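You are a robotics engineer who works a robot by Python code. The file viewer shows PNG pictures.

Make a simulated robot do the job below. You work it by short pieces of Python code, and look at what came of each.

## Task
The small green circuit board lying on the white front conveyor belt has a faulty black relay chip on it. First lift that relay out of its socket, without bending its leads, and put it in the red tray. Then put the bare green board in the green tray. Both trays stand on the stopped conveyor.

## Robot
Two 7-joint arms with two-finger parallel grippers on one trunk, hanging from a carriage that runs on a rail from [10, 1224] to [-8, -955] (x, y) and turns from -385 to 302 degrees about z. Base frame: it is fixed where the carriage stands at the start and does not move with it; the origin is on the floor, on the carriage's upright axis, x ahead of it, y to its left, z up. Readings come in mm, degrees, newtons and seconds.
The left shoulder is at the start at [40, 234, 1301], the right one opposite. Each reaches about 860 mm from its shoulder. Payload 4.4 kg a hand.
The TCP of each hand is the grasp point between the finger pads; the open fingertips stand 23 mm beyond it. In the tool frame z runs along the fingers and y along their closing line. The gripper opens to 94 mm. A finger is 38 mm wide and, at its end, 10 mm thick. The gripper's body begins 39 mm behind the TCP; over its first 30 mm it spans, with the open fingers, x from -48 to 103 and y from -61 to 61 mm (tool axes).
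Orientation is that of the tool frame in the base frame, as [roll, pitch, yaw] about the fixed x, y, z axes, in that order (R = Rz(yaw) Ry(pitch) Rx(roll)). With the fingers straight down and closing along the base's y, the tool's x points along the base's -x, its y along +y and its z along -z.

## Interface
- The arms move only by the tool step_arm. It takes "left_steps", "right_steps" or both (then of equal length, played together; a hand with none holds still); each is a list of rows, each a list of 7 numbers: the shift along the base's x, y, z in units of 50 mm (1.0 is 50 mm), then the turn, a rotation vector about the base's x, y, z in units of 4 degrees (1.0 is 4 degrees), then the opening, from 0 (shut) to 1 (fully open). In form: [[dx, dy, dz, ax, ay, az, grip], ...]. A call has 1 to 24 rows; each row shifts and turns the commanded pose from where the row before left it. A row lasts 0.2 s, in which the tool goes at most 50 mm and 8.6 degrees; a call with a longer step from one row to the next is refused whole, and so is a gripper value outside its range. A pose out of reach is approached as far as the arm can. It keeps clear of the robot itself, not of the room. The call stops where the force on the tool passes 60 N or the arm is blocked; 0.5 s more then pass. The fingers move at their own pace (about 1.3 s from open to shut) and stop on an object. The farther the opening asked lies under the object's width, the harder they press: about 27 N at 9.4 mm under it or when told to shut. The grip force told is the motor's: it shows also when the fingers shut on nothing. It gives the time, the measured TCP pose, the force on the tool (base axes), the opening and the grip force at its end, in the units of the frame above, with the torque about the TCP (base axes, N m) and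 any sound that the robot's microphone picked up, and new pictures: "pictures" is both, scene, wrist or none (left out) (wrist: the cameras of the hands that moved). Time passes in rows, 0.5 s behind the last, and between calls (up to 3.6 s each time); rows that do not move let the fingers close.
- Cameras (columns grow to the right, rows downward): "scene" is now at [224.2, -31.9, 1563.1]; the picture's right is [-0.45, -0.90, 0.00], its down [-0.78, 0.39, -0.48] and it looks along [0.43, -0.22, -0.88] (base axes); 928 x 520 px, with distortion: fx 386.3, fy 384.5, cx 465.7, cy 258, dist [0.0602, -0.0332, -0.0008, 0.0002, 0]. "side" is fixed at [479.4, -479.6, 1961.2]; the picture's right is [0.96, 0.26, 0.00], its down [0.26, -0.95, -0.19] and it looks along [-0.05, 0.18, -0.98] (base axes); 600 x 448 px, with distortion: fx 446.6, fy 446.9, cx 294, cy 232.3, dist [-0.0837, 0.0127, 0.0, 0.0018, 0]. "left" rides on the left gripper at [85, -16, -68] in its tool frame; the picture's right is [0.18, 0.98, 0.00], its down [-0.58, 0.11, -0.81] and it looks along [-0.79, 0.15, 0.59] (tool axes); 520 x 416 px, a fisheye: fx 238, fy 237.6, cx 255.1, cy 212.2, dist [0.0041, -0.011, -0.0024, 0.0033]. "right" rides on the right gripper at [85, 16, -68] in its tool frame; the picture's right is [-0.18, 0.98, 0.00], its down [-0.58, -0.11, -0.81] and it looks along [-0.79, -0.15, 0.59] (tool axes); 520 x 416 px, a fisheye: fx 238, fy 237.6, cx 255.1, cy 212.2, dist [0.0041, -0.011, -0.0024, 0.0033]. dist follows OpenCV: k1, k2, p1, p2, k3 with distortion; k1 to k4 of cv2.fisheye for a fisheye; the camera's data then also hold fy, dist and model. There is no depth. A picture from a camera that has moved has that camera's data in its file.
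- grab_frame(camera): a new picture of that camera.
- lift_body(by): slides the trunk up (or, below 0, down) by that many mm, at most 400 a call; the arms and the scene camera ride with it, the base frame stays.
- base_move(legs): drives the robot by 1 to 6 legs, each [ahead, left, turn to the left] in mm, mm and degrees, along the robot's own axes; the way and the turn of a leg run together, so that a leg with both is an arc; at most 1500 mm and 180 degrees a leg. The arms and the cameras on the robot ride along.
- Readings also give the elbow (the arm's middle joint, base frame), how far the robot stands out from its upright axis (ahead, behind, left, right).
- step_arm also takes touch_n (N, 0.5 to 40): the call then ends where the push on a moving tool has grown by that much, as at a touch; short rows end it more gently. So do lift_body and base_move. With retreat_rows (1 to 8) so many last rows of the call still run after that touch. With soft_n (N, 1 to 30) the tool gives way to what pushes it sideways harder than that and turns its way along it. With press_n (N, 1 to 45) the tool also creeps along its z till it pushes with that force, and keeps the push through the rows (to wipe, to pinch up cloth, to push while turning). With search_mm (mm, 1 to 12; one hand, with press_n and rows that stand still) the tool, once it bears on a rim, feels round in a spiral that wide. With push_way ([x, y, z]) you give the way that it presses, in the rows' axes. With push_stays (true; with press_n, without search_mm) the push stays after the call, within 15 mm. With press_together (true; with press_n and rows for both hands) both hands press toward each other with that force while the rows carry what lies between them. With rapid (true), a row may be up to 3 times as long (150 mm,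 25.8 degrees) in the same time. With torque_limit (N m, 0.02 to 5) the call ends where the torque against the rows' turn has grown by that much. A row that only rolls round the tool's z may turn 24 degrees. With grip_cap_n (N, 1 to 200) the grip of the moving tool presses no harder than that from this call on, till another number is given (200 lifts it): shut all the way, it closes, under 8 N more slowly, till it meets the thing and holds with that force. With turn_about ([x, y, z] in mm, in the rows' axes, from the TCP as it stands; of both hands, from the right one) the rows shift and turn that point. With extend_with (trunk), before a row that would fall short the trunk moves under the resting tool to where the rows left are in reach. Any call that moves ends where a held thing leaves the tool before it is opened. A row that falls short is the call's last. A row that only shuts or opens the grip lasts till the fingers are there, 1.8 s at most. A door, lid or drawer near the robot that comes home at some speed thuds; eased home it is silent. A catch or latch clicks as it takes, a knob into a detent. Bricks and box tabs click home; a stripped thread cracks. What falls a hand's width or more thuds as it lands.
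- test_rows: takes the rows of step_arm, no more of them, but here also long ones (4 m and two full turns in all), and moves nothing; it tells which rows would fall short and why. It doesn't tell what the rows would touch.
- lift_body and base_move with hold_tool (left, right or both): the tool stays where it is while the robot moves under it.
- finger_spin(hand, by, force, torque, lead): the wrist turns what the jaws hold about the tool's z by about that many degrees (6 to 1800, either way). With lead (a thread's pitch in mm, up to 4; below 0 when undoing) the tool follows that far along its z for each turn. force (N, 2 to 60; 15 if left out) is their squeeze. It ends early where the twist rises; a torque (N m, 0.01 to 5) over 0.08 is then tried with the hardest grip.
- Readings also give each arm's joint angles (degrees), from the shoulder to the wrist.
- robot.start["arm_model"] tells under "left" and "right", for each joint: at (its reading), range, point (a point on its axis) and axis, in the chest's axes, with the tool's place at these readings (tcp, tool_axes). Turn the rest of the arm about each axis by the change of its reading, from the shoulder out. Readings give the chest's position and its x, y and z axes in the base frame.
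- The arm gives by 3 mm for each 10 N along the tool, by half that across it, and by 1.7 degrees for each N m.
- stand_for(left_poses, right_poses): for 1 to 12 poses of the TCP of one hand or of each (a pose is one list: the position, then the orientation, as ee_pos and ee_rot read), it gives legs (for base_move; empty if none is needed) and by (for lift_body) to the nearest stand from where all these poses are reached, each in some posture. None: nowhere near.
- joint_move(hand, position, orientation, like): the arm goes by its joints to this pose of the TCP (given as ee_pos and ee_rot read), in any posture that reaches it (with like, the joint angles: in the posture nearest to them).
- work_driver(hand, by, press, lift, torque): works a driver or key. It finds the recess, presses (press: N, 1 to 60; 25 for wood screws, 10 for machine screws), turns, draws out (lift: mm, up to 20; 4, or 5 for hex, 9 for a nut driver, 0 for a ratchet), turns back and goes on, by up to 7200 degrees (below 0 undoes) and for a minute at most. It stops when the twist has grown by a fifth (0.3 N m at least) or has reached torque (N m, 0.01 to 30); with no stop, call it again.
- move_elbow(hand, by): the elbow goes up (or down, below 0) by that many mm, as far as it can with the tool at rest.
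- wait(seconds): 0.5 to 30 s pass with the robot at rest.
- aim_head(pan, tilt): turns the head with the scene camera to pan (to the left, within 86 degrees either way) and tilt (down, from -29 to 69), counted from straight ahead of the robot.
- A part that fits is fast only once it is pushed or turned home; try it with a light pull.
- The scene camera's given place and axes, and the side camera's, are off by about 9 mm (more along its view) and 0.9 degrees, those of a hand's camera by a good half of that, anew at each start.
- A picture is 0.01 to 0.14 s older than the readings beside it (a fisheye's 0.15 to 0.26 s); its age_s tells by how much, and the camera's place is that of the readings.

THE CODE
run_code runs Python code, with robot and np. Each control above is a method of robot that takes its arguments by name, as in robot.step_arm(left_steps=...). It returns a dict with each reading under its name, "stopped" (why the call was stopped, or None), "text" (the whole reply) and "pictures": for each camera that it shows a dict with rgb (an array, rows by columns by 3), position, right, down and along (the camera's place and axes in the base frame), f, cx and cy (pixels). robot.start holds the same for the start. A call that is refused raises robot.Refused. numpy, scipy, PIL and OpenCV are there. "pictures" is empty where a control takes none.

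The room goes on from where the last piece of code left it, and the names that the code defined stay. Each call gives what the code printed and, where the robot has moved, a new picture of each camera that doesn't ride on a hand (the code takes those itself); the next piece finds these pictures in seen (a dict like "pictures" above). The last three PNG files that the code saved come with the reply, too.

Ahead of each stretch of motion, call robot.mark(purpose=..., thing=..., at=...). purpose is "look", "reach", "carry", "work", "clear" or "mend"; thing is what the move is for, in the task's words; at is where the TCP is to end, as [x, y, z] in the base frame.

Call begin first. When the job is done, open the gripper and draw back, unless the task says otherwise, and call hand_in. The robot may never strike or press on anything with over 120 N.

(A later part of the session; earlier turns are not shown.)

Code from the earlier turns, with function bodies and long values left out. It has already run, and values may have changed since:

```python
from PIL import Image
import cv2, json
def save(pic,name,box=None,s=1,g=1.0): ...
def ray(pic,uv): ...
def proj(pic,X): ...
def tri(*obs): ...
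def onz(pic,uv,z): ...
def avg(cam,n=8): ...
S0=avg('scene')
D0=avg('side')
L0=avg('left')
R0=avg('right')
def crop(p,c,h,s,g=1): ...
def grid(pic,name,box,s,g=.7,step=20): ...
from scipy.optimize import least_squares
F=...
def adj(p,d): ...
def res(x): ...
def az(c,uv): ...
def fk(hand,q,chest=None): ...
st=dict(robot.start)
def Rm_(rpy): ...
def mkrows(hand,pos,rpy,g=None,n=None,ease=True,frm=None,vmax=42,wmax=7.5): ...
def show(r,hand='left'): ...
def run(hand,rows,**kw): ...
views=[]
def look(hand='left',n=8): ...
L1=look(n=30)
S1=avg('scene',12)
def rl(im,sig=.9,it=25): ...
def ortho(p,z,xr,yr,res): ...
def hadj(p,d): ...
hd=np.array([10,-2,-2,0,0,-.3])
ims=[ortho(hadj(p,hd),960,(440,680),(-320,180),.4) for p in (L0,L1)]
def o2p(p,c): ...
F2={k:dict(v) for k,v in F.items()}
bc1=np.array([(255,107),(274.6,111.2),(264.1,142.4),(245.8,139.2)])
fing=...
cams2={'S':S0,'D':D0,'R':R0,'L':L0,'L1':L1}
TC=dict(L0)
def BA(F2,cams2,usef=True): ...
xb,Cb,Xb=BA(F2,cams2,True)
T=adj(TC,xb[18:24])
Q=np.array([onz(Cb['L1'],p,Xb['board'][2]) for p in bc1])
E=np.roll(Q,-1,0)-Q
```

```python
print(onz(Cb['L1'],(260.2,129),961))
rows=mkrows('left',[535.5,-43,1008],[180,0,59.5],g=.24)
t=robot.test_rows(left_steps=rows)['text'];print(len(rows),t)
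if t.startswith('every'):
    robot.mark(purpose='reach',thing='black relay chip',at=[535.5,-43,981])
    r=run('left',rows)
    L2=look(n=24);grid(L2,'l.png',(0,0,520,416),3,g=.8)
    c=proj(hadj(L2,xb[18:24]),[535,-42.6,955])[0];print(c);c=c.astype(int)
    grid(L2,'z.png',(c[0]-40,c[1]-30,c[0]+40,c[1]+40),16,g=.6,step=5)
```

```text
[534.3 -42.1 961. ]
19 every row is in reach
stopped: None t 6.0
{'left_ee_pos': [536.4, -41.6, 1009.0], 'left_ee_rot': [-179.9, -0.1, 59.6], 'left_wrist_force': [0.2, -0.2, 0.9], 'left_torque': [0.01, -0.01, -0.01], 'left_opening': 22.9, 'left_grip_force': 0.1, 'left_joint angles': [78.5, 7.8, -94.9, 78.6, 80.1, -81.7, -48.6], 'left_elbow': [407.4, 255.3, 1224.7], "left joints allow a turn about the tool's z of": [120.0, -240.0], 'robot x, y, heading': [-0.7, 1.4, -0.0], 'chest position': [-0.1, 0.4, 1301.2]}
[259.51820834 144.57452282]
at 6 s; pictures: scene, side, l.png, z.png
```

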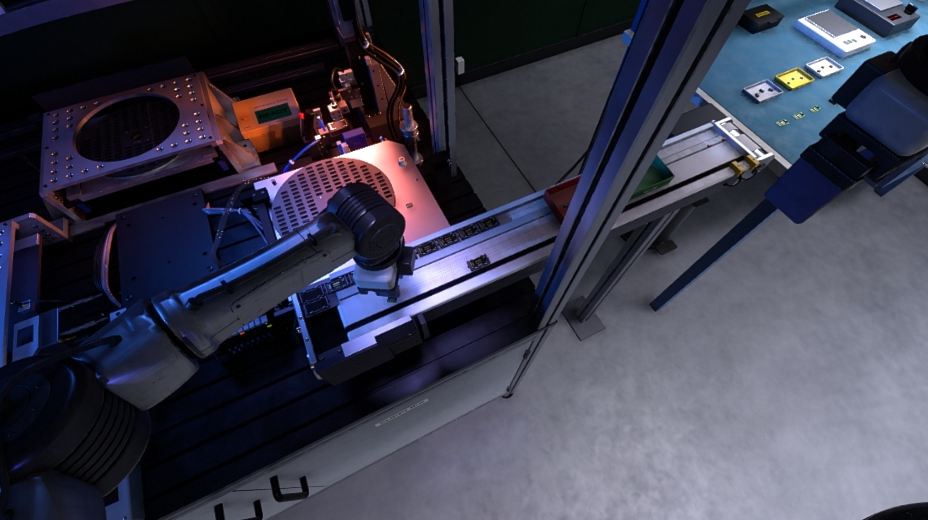

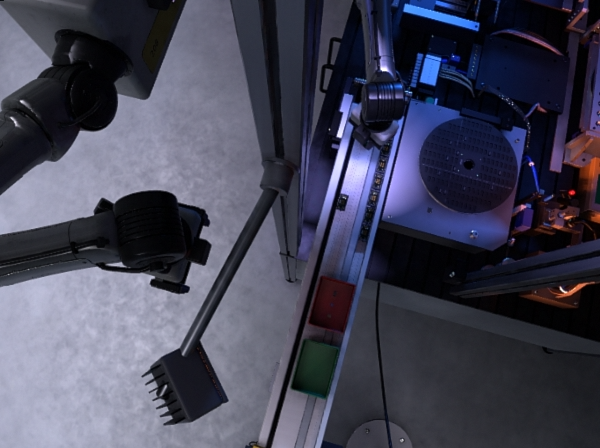

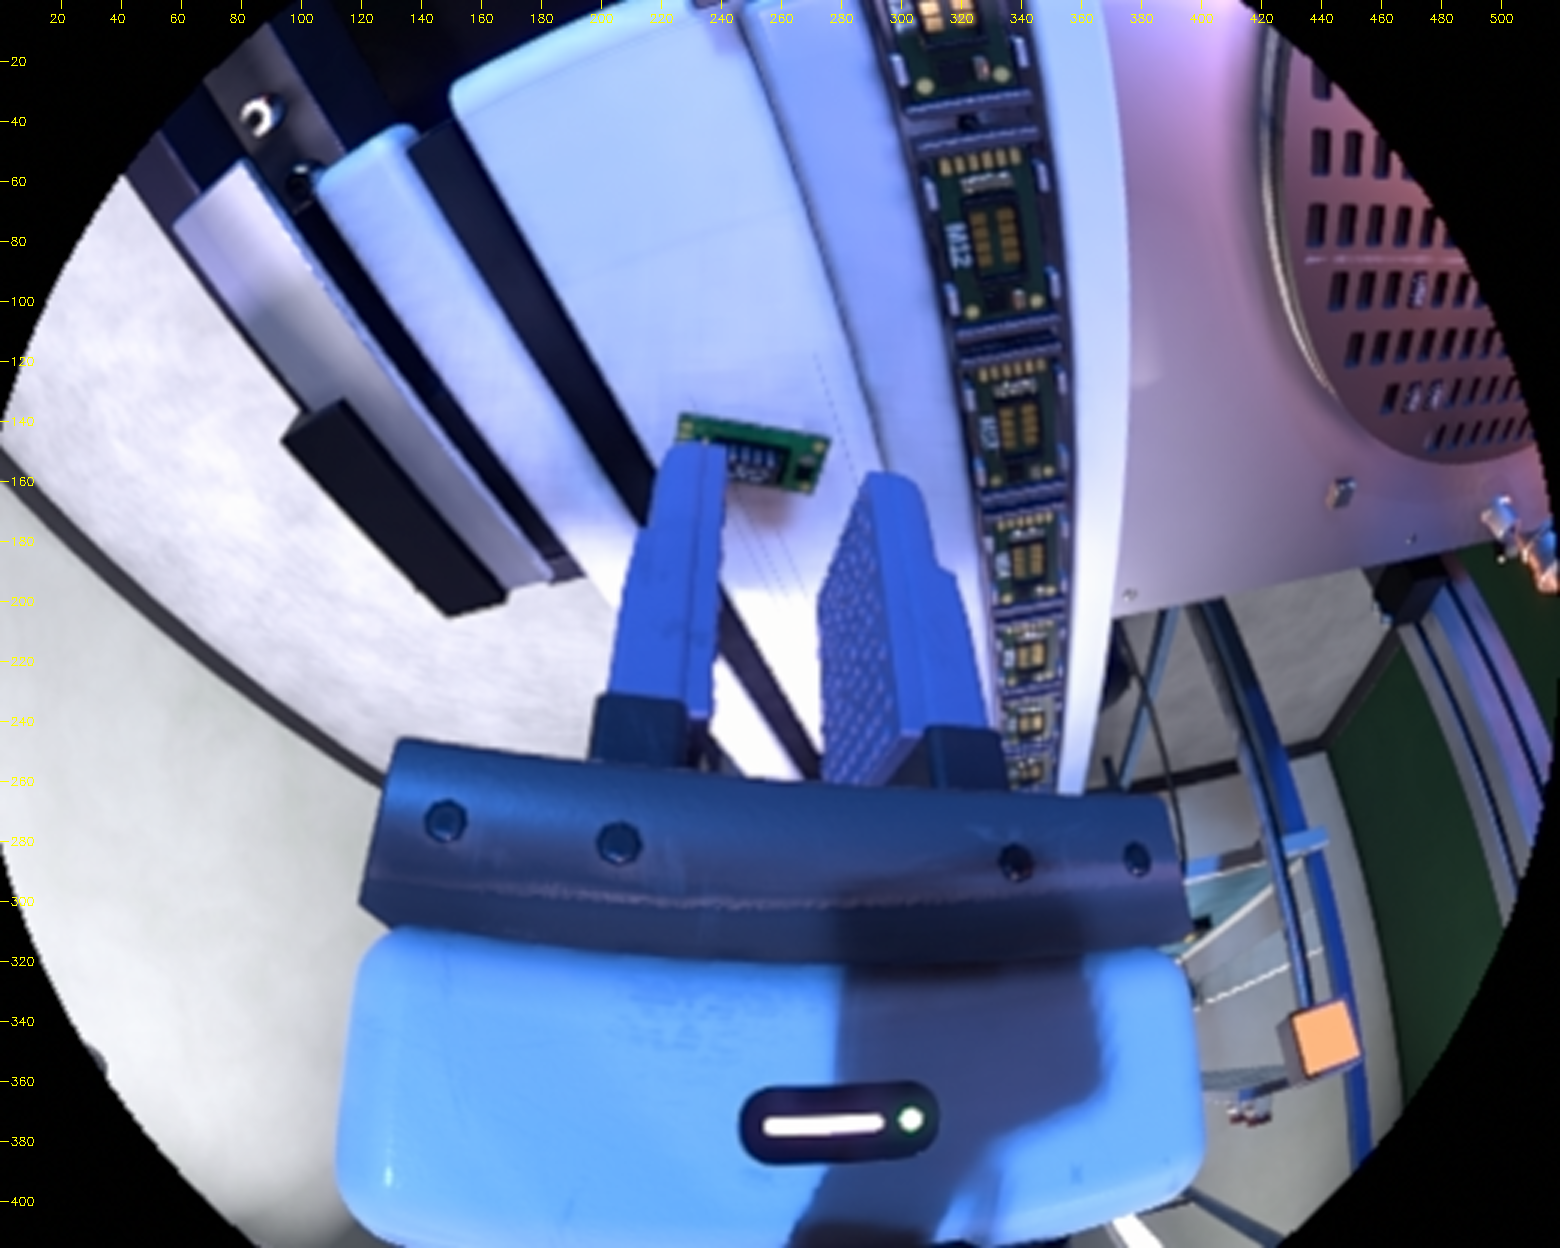

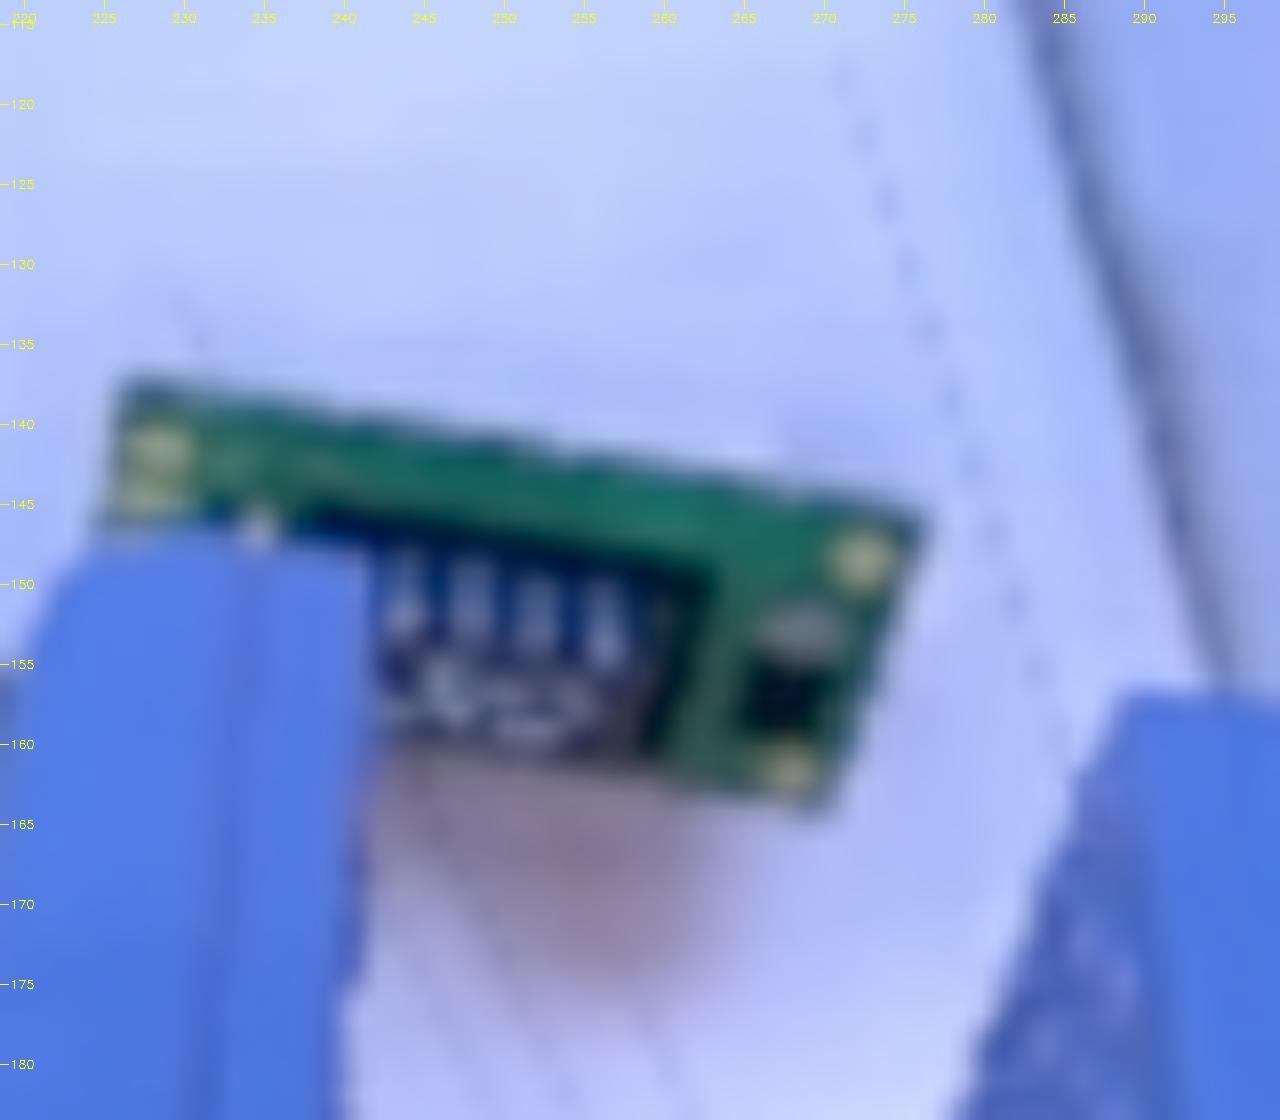

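```python
cams2['L2']=L2
F2['lp1']['L2']=(57.5,74.5);F2['lp2']['L2']=(81.2,52.2);F2['bc']['L2']=(114.5,132.2)
for n,(a,b) in {'f2':((262.3,140.5),(272.4,148.4)),'f3':((248.6,138.0),(267.8,161.7)),'g1':((271.1,113.5),(228.6,141.5)),'cap':((260,139.4),(268.5,153)),'k1':((310.75,13.25),(92.8,146.2)),'k2':((205.75,39),(148.8,205.2)),'k3':((217.5,64.5),(168.5,199.8)),'k4':((225,77.5),(183.2,193.5)),'so3':((270.25,177.75),(338.8,141.2)),'lamp':((74.5,333.5),(441.2,345.5)),'rtop':((260.2,129),(250.3,157.3))}.items():F2[n]={'L1':a,'L2':b}
F2['board']['L2']=(249,150.9)
fing+=[((241.5,148.6),1,-11.45),((288.3,156.4),1,11.45),((272,200),-1,11.45)]
for uf in (False,True):
    xb,Cb,Xb=BA(F2,cams2,uf)
    for n in F2:
        if 'L2' in F2[n]:print(n,Xb[n].round(1),{c:(proj(Cb[c],Xb[n])[0]-uv).round(1).tolist() for c,uv in F2[n].items()})
    print(xb[27:45].reshape(3,6).round(2))
T=adj(TC,xb[18:24])
for uv,s,y in fing:print(uv,proj(T,[s*xb[24],y+np.sign(y)*xb[26],xb[25]]).round(1))
for p in views:
    Rt=Rm_(p['rpy']).as_matrix();print(Rt.T@(p['position']-p['tcp']),Rt.T@p['right'],Rt.T@p['along'])
```

```text
80.7 
 [[10.17  6.58  6.59 -0.32 -0.25 -0.58]
 [-1.16 -0.77  0.76 -0.12 -0.08 -0.5 ]
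 [ 3.93  0.72 -3.03 -0.06 -0.12 -0.31]
 [11.73 -2.23 -0.84  0.07 -0.77 -0.19]] [17. 22. -0.] sd [1.14 0.68 2.76 0.11 0.19 0.25 3.   1.5  0.3 ]
{'board': [531.6, -38.9, 961.4], 'r1': [551.2, -404.3, 971.6], 'r3': [550.5, -454.9, 971.8], 'redFL': [588.2, -375.7, 993.1], 'redFR': [588.5, -483.0, 989.1], 'greenNR': [509.4, -622.1, 983.9], 'greenFR': [584.4, -623.8, 989.0], 'tcorner': [397.8, -326.7, 795.6], 'lp2': [482.1, 66.3, 971.3], 'sb': [521.2, 119.0, 957.7]} [0.49 0.51 3.22]
board [531.6 -38.9 961.4] {'S': [-0.1, 0.7], 'D': [-0.4, -0.1], 'L': [0.1, -0.1], 'R': [-0.3, 0.1], 'L1': [-0.1, 0.5], 'L2': [-0.0, -0.1]}
bc [468.7  15.5 974.2] {'L': [0.0, 0.4], 'L1': [-0.2, -0.8], 'S': [-2.0, -7.8], 'L2': [0.1, 0.0]}
lp1 [460.3  66.6 972.3] {'L': [-0.6, 0.4], 'L1': [0.8, -0.3], 'S': [0.2, 0.2], 'L2': [0.4, 0.1]}
lp2 [482.1  66.3 971.3] {'L': [-0.6, 0.0], 'L1': [0.1, -0.1], 'L2': [-0.1, -0.0]}
f2 [546.3 -41.  962.2] {'L1': [-0.1, 0.2], 'L2': [-0.1, -0.1]}
f3 [540.2 -51.1 962.2] {'L1': [-0.0, 0.0], 'L2': [-0.0, -0.0]}
g1 [522.6 -27.1 961.8] {'L1': [-0.1, 0.1], 'L2': [-0.1, -0.1]}
cap [543.2 -42.2 964.2] {'L1': [-0.2, 0.3], 'L2': [-0.2, -0.2]}
k1 [449.6  15.5 976.8] {'L1': [0.7, -0.5], 'L2': [1.4, 0.4]}
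k2 [448.3 -47.1 977.9] {'L1': [0.3, -0.4], 'L2': [0.6, 0.4]}
k3 [467.2 -47.1 977.7] {'L1': [0.0, -0.0], 'L2': [0.0, 0.0]}
k4 [478.9 -47.2 974.7] {'L1': [-0.4, 0.7], 'L2': [-0.7, -0.5]}
so3 [587.6 -44.5 966.1] {'L1': [0.3, -0.6], 'L2': [0.2, 0.3]}
lamp [ 926.9 -819.5 1131.2] {'L1': [0.0, -0.0], 'L2': [0.0, 0.0]}
rtop [532.1 -39.2 967.1] {'L1': [-0.6, 1.4], 'L2': [-0.5, -0.6]}
[[ 0.16 -0.18 -0.04 -0.03 -0.04 -0.09]
 [-0.19  0.27  2.39  0.01 -0.01  0.06]
 [-0.01 -0.08 -0.87  0.01 -0.02  0.02]]
96.8 
 [[13.    4.58  4.27 -0.34 -0.11 -0.42]
 [ 0.94  1.87 -2.76 -0.21 -0.02 -0.31]
 [ 6.45  1.3  -3.07 -0.1  -0.   -0.17]
 [ 8.27 -3.59 -0.74  0.13 -0.38 -0.34]] [18.14 21.72  0.67] sd [0.72 0.39 1.4  0.11 0.17 0.2  0.4  1.33 0.18]
{'board': [530.3, -39.6, 962.8], 'r1': [551.6, -403.3, 972.5], 'r3': [551.1, -453.6, 972.7], 'redFL': [588.3, -374.7, 993.8], 'redFR': [589.0, -481.5, 989.9], 'greenNR': [510.9, -620.3, 984.4], 'greenFR': [585.3, -621.8, 989.8], 'tcorner': [398.4, -326.7, 797.5], 'lp2': [481.5, 63.5, 973.5], 'sb': [521.3, 117.6, 956.9]} [0.49 0.7  1.79]
board [530.3 -39.6 962.8] {'S': [-0.2, 1.0], 'D': [-0.5, -0.4], 'L': [0.5, -0.3], 'R': [-0.2, -0.0], 'L1': [-0.3, 0.5], 'L2': [0.2, -0.1]}
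bc [468.6  13.7 975.9] {'L': [0.1, 0.4], 'L1': [-0.1, -1.0], 'S': [-2.2, -8.0], 'L2': [0.2, 0.1]}
lp1 [460.   63.9 974.3] {'L': [-0.7, 0.5], 'L1': [0.9, -0.6], 'S': [0.3, -0.2], 'L2': [0.3, 0.0]}
lp2 [481.5  63.5 973.5] {'L': [-0.8, 0.0], 'L1': [0.2, -0.1], 'L2': [0.0, -0.0]}
f2 [544.7 -41.5 963.8] {'L1': [-0.2, 0.2], 'L2': [-0.1, -0.1]}
f3 [538.7 -51.3 963.8] {'L1': [0.0, -0.0], 'L2': [0.0, 0.0]}
g1 [521.4 -27.9 963.5] {'L1': [-0.0, 0.1], 'L2': [-0.0, -0.0]}
cap [541.7 -42.7 965.8] {'L1': [-0.2, 0.3], 'L2': [-0.2, -0.2]}
k1 [449.9  13.6 978.5] {'L1': [0.8, -0.5], 'L2': [1.4, 0.4]}
k2 [448.8 -47.8 979.2] {'L1': [0.4, -0.5], 'L2': [0.8, 0.5]}
k3 [467.4 -47.7 979. ] {'L1': [0.1, -0.2], 'L2': [0.2, 0.2]}
k4 [478.8 -47.8 976.1] {'L1': [-0.4, 0.5], 'L2': [-0.5, -0.4]}
so3 [585.2 -44.9 967.6] {'L1': [0.2, -0.4], 'L2': [0.2, 0.2]}
lamp [ 916.5 -796.7 1125.3] {'L1': [-0.0, 0.0], 'L2': [-0.0, -0.0]}
rtop [530.8 -39.7 968.6] {'L1': [-0.6, 1.3], 'L2': [-0.5, -0.5]}
[[ 0.1  -0.1  -0.04 -0.   -0.02 -0.09]
 [-0.83  1.29  1.66  0.03  0.01  0.06]
 [ 0.3  -0.55 -0.67 -0.01 -0.04  0.06]]
(232.5, 147.3) [[232.4 147.5]]
(297, 158) [[297.1 157.7]]
(171.8, 139.8) [[171.7 140.8]]
(349, 168.5) [[348.3 167.9]]
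(279, 201) [[278.7 200.4]]
(323.7, 207) [[323.2 206.3]]
(176, 183) [[175.5 188.1]]
(241.5, 148.6) [[241.7 148.8]]
(288.3, 156.4) [[288.6 156.2]]
(272, 200) [[271.6 199.5]]
[ 84.9 -15.4 -70.5] [ 0.1842  0.9829 -0.001 ] [-0.7927  0.1492  0.5911]
[ 84.34628322 -16.81142864 -70.78234507] [ 1.82501391e-01  9.83164045e-01 -6.65535690e-04] [-0.79236055  0.14735811  0.59207606]
[ 84.60098367 -16.99032723 -69.92290285] [1.81600890e-01 9.83409684e-01 9.00585725e-04] [-0.79255806  0.14588615  0.59196391]
at 6 s; pictures: none, as the robot has not moved
```

```python
F2['bc'].pop('S')
grid(L2,'l.png',(290,0,380,270),5,g=.7,step=10)
ims=[ortho(Cb[c],966,(495,615),(-290,80),.25) for c in ('D','L','L1','L2')]+[ortho(adj(S1,xb[:6]),966,(495,615),(-290,80),.25)]
Image.fromarray((255*(np.clip(np.vstack([i[240:] for i in ims]),0,255)/255)**.7).astype(np.uint8)).save('z.png')
ims=[ortho(Cb[c],963.5,(505,555),(-65,-15),.07) for c in ('L1','L2')]
Image.fromarray((255*(np.clip(np.hstack(ims),0,255)/255)**.6).astype(np.uint8)).save('s.png')
```

```text
at 6 s; pictures: l.png, z.png, s.png
```

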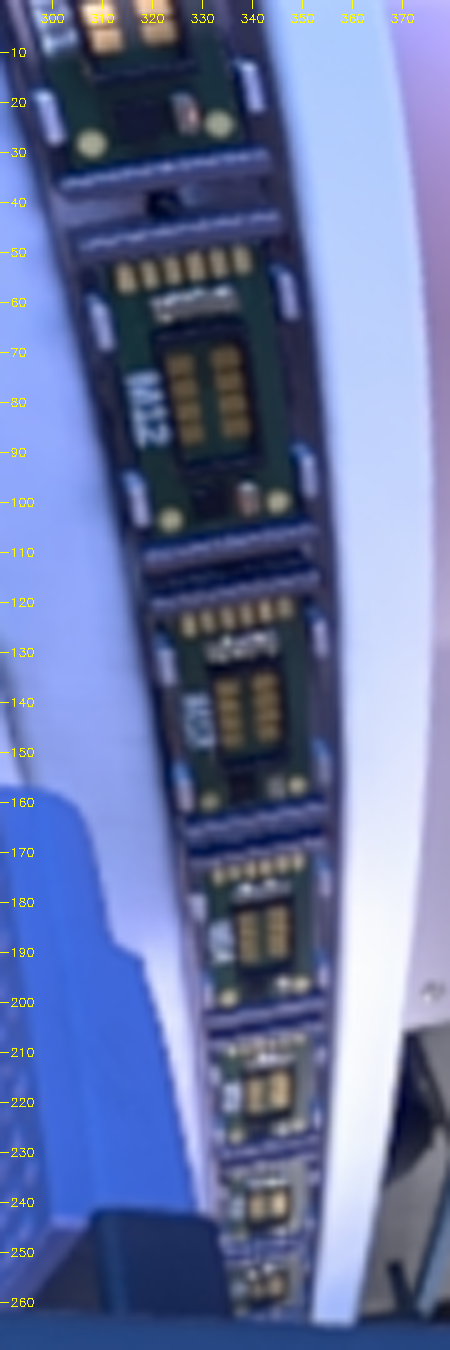

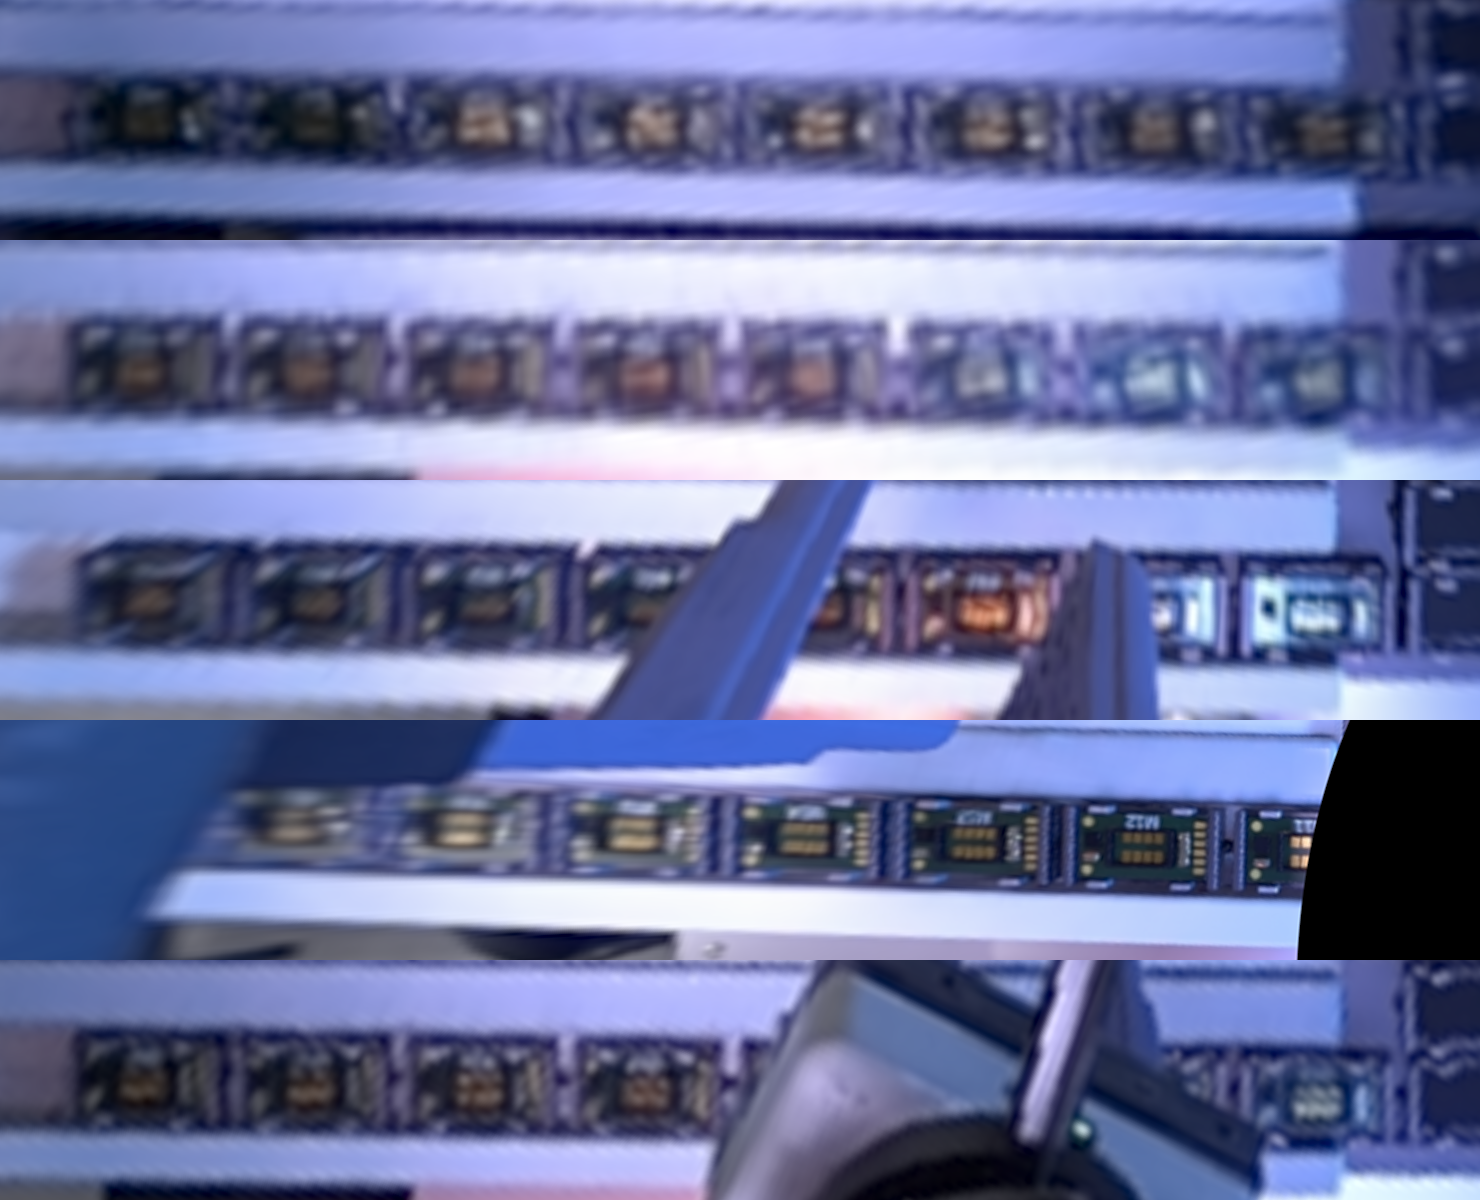

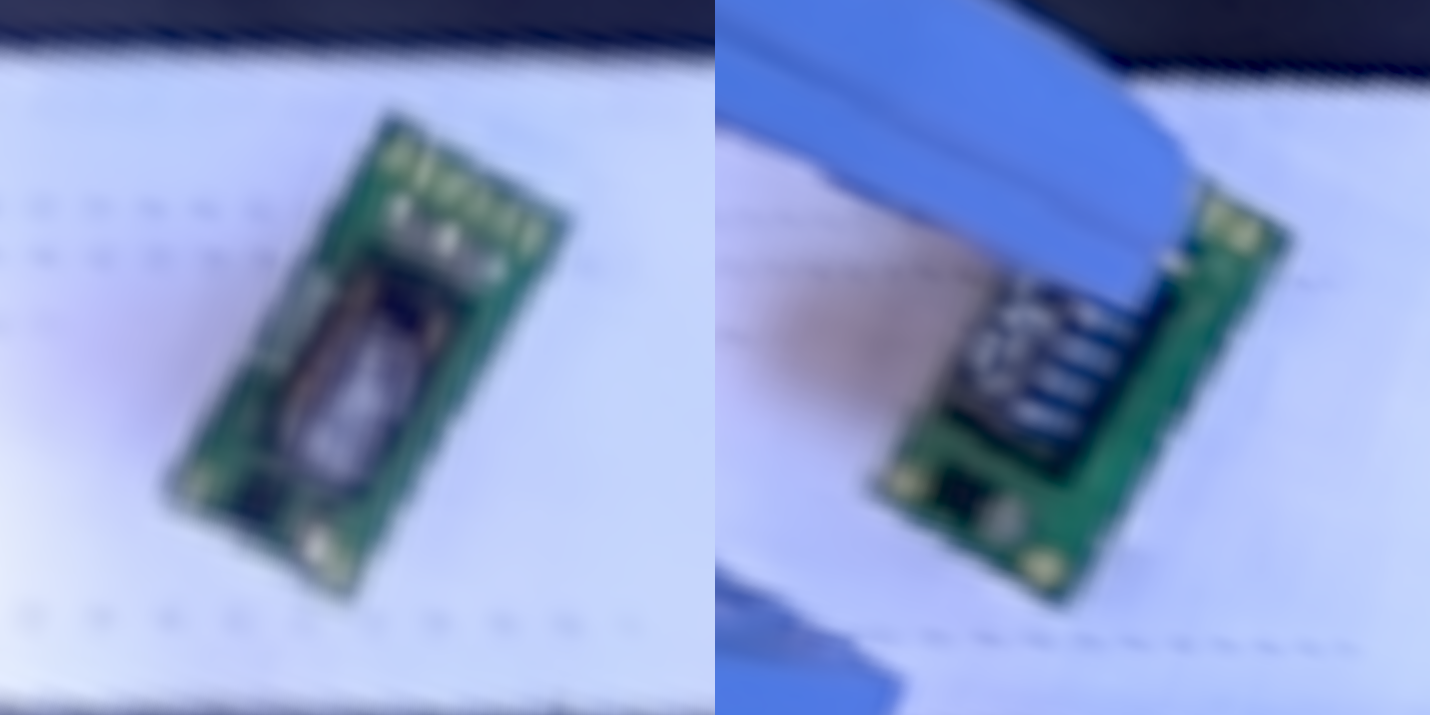

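```python
def orth2(p,c,ang,h=(22,13),res=.05,g=.6):
    a=np.arange(-h[0],h[0],res);b=np.arange(h[1],-h[1],-res);A,B=np.meshgrid(a,b);t=np.radians(ang)
    P=np.stack([c[0]+A*np.cos(t)-B*np.sin(t),c[1]+A*np.sin(t)+B*np.cos(t),A*0+c[2]],-1).reshape(-1,3)
    uv=proj(p,P).reshape(A.shape+(2,)).astype(np.float32)
    im=cv2.remap(p['rgb'].astype(np.float32),uv[...,0],uv[...,1],cv2.INTER_LANCZOS4)
    im=(255*(np.clip(im,0,255)/255)**g).astype(np.uint8)
    for x_ in range(-20,21,2):
        for y_ in range(-12,13,2): cv2.circle(im,(int((x_+h[0])/res),int((h[1]-y_)/res)),2 if x_%10==0 and y_%10==0 else 1,(255,0,0),-1)
    return im
m12=onz(Cb['L2'],(331.2,78.6),966.8);m13=onz(Cb['L2'],(338.8,141.6),966.8);print(m12,m13)
Image.fromarray(np.vstack([np.hstack([orth2(Cb['L2'],m12,-90),orth2(Cb['L2'],m13,-90)]),np.hstack([orth2(Cb['L2'],[530.3,-39.6,963.3],-30.5),orth2(Cb['L1'],[530.3,-39.6,963.3],-30.5)])])).save('z.png')
```

```text
[586.6  -3.9 966.8] [585.3 -45.7 966.8]
at 6 s; pictures: z.png
```

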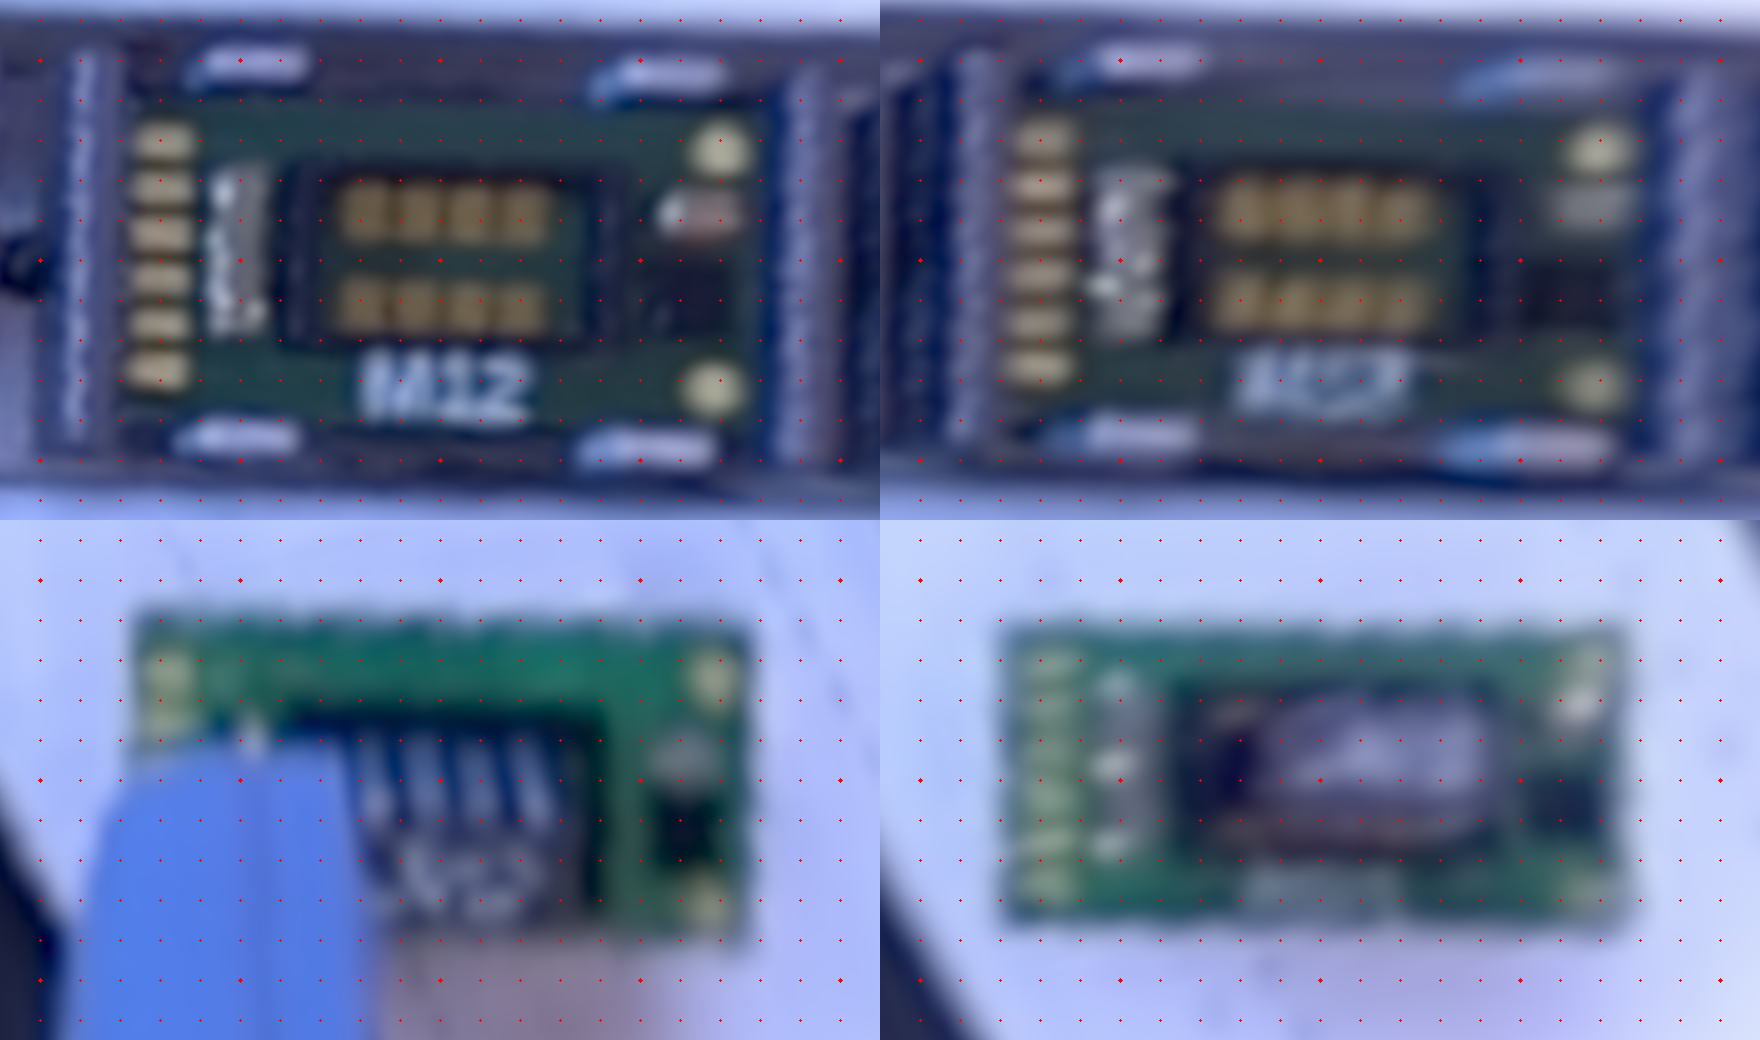

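```python
def o3(c,col,row): return tuple(proj(c,[555+row*.25,-290+col*.25,966])[0])
CS=adj(S1,xb[:6])
car={'D':[(150,122),(318,123),(485,125),(652,127),(820,128),(988,129),(1155,131),(1322,133)],
'L':[(141,133),(308,133),(475,134),(643,135),(811,136),(980,138),(1150,140),(1320,141)],
'L1':[(150,120),(317,123),(484,124),None,None,(985,131),None,(1316,133)],
'L2':[None,(293,106),(464,109),(636,113),(803,118),(974,123),(1142,128),None],
'S':[(145,126),(311,128),(479,131),(646,133),None,None,None,(1317,142)]}
carobs=[(c,i,o3(CS if c=='S' else Cb[c],*p)) for c in car for i,p in enumerate(car[c]) if p]
bobs=[('L1',(13.9,5.95),(262.3,140.5),1),('L1',(13.9,-5.95),(248.6,138.0),.4),('L1',(-13.95,5.7),(271.1,113.5),.4),('L1',(-13.95,-5.7),(257.2,110.5),.4),
('L2',(13.9,5.95),(272.4,148.4),.25),('L2',(13.9,-5.95),(267.8,161.7),.3),('L2',(-13.95,5.7),(228.6,141.5),.25)]
def BA2(F2,cams2,sp=1.,sr=.15,ff=False):
    names=list(F2);hk=[c for c in cams2 if c[0]=='L'];nh=len(hk);o2=27+6*nh;o=o2+10
    x0=np.concatenate([xb[:27],np.zeros(6*nh),[580,-254,966,88.6,42],[530,-39,962,-30.5],[0]]+[Xb[n] if n in Xb else tri(*[(hadj(cams2[c],xb[18:24]),uv) for c,uv in F2[n].items()])[0] for n in names])
    def sc(p,s): q=dict(p);q['f']=p['f']*(1+s/100);q['fy']=p['fy']*(1+s/100);return q
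    def getC(x):
        C={c:adj(cams2[c],x[6*i:6*i+6]) for i,c in enumerate('SDR')}
        for i,c in enumerate(hk):C[c]=sc(adj(hadj(cams2[c],x[18:24]),x[27+6*i:33+6*i]),x[o2+9])
        C['T']=sc(adj(TC,x[18:24]),x[o2+9]);return C
    idx={c:[j for j,n in enumerate(names) if c in F2[n]] for c in cams2};uvs={c:np.array([F2[names[j]][c] for j in idx[c]]) for c in cams2}
    def res(x):
        r=[];C=getC(x)
        for i in range(4):
            s=1 if i<2 else .7
            r+=list(x[6*i:6*i+3]/(6*s))+list(x[6*i+3:6*i+6]/(.6*s))
        for i in range(nh): r+=list(x[27+6*i:30+6*i]/sp)+list(x[30+6*i:33+6*i]/sr)
        r+=[(x[24]-18.5)/1,(x[25]-23)/.7,x[26]/.6,x[o2+9]/(.7 if ff else .01)]
        for uv,s,y in fing:r+=list((proj(C['T'],[s*x[24],y+np.sign(y)*x[26],x[25]])[0]-uv)/(np.array([.5,.7]) if s>0 else np.array([.7,2])))
        k=x[o2:o2+5];t=np.radians(k[3])
        for c,i,uv in carobs:r+=list((proj(C[c],k[:3]+i*k[4]*np.array([np.cos(t),np.sin(t),0]))[0]-uv)/.4)
        k=x[o2+5:o2+9];Rz=Rm_([0,0,k[3]])
        for c,m,uv,s in bobs:r+=list((proj(C[c],k[:3]+Rz.apply([*m,0]))[0]-uv)/s)
        X=x[o:].reshape(-1,3)
        for c in cams2:
            if idx[c]: r+=list(((proj(C[c],X[idx[c]])-uvs[c])/.5).ravel())
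        for j,n in enumerate(names):
            if n[:2]=='fp': r.append((X[j,2]-6)/4)
        return np.array(r)
    sol=least_squares(res,x0,loss='soft_l1',f_scale=1.5);x=sol.x
    X={n:x[o+3*j:o+3+3*j] for j,n in enumerate(names)};C=getC(x)
    print(round(sol.cost,1),'hand',x[18:27].round(2),'\nviews',x[27:o2].round(2).reshape(-1,6),'\ncar',x[o2:o2+5].round(2),'board',x[o2+5:o2+9].round(2),'f%',x[o2+9].round(2))
    def intool(c,P):
        B=np.array([C[c][k] for k in('right','down','along')]);Tt=np.array([C['T'][k] for k in('right','down','along')])
        return Tt.T@(B@(P-C[c]['position']))+C['T']['position']
    print('board in tool',intool(hk[-1],x[o2+5:o2+8]).round(2),'rtop',intool(hk[-1],X['rtop']).round(2),'tip',x[25].round(2),'axis',(intool(hk[-1],x[o2+5:o2+8]+Rm_([0,0,x[o2+8]]).apply([57.3,0,0]))-intool(hk[-1],x[o2+5:o2+8])).round(2))
    return x,C,X
F3={k:v for k,v in F2.items() if k not in('f2','f3','g1','so3','b1','b2','lastb')}
for a in((.5,.1,False),(1.5,.25,False),(1,.15,True)): xc,Cc,Xc=BA2(F3,cams2,*a)
```

```text
66.2 hand [ 8.45 -3.83 -0.51  0.17 -0.12 -0.43 18.25 22.96  0.88] 
views [[ 0.15 -0.14 -0.2   0.05 -0.02 -0.28]
 [-2.13  0.28  3.32 -0.01 -0.    0.03]
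 [ 0.59 -0.14 -0.71  0.05 -0.05  0.72]] 
car [ 584.66 -255.6   965.02   89.26   42.07] board [530.82 -41.07 959.89 -30.65] f% 0.0
board in tool [-2.9  -5.29 47.51] rtop [-2.8  -4.69 42.54] tip 22.96 axis [-0.82 57.3  -0.21]
44.0 hand [ 7.62 -3.73 -0.04  0.19 -0.08 -0.47 17.98 22.93  0.72] 
views [[-0.14 -0.79 -0.57  0.14 -0.03 -0.34]
 [-2.8   0.26  3.16  0.04 -0.03  0.05]
 [ 1.16  0.52 -1.06  0.09 -0.09  0.78]] 
car [ 585.28 -256.07  963.74   89.28   42.14] board [531.23 -41.23 958.67 -30.54] f% 0.0
board in tool [-3.82 -5.16 48.29] rtop [-3.74 -4.55 43.32] tip 22.93 axis [-0.77 57.3  -0.19]
51.4 hand [ 7.99 -3.83 -0.31  0.17 -0.08 -0.46 18.08 22.94  0.79] 
views [[ 0.04 -0.48 -0.39  0.08 -0.02 -0.34]
 [-2.53  0.25  3.24 -0.   -0.01  0.03]
 [ 1.05  0.18 -1.02  0.07 -0.05  0.73]] 
car [ 584.99 -255.9   964.2    89.25   42.1 ] board [531.1  -41.26 959.08 -30.61] f% 0.07
board in tool [-3.47 -5.2  47.99] rtop [-3.38 -4.6  43.02] tip 22.94 axis [-0.79 57.3  -0.21]
at 6 s; pictures: none, as the robot has not moved
```

```python
def toolmove(d,dyaw=0,g=None,n=None,**kw):
    Rt=Rm_(st['left_ee_rot']);p=np.array(st['left_ee_pos'])+Rt.apply(d)
    rpy=(Rm_([0,0,dyaw])*Rt).as_euler('xyz',degrees=True)
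    return run('left',mkrows('left',p,rpy,g=g,n=n),**kw)
robot.mark(purpose='reach',thing='black relay chip',at=[531,-42,987])
print(Rm_(st['left_ee_rot']).apply([-3.4,-4.9,16]))
r=toolmove([-3.4,-4.9,16],dyaw=-.8,n=4)
L3=look(n=24);grid(L3,'l.png',(0,0,520,416),3,g=.8)
grid(L3,'z.png',(220,135,300,205),16,g=.6,step=5)
```

```text
[ -5.95678509  -0.41477622 -15.99733328]
stopped: None t 7.2
{'left_ee_pos': [528.9, -40.7, 992.4], 'left_ee_rot': [-179.9, -0.2, 58.5], 'left_wrist_force': [0.1, -0.5, 0.0], 'left_torque': [-0.01, 0.02, 0.05], 'left_opening': 22.9, 'left_grip_force': 0.0, 'left_joint angles': [77.1, 7.8, -95.6, 79.0, 78.7, -80.6, -48.8], 'left_elbow': [405.1, 252.9, 1215.7], "left joints allow a turn about the tool's z of": [120.0, -240.0], 'robot x, y, heading': [-0.7, 1.4, -0.0], 'chest position': [-0.2, 0.4, 1301.2]}
at 7 s; pictures: scene, side, l.png, z.png
```

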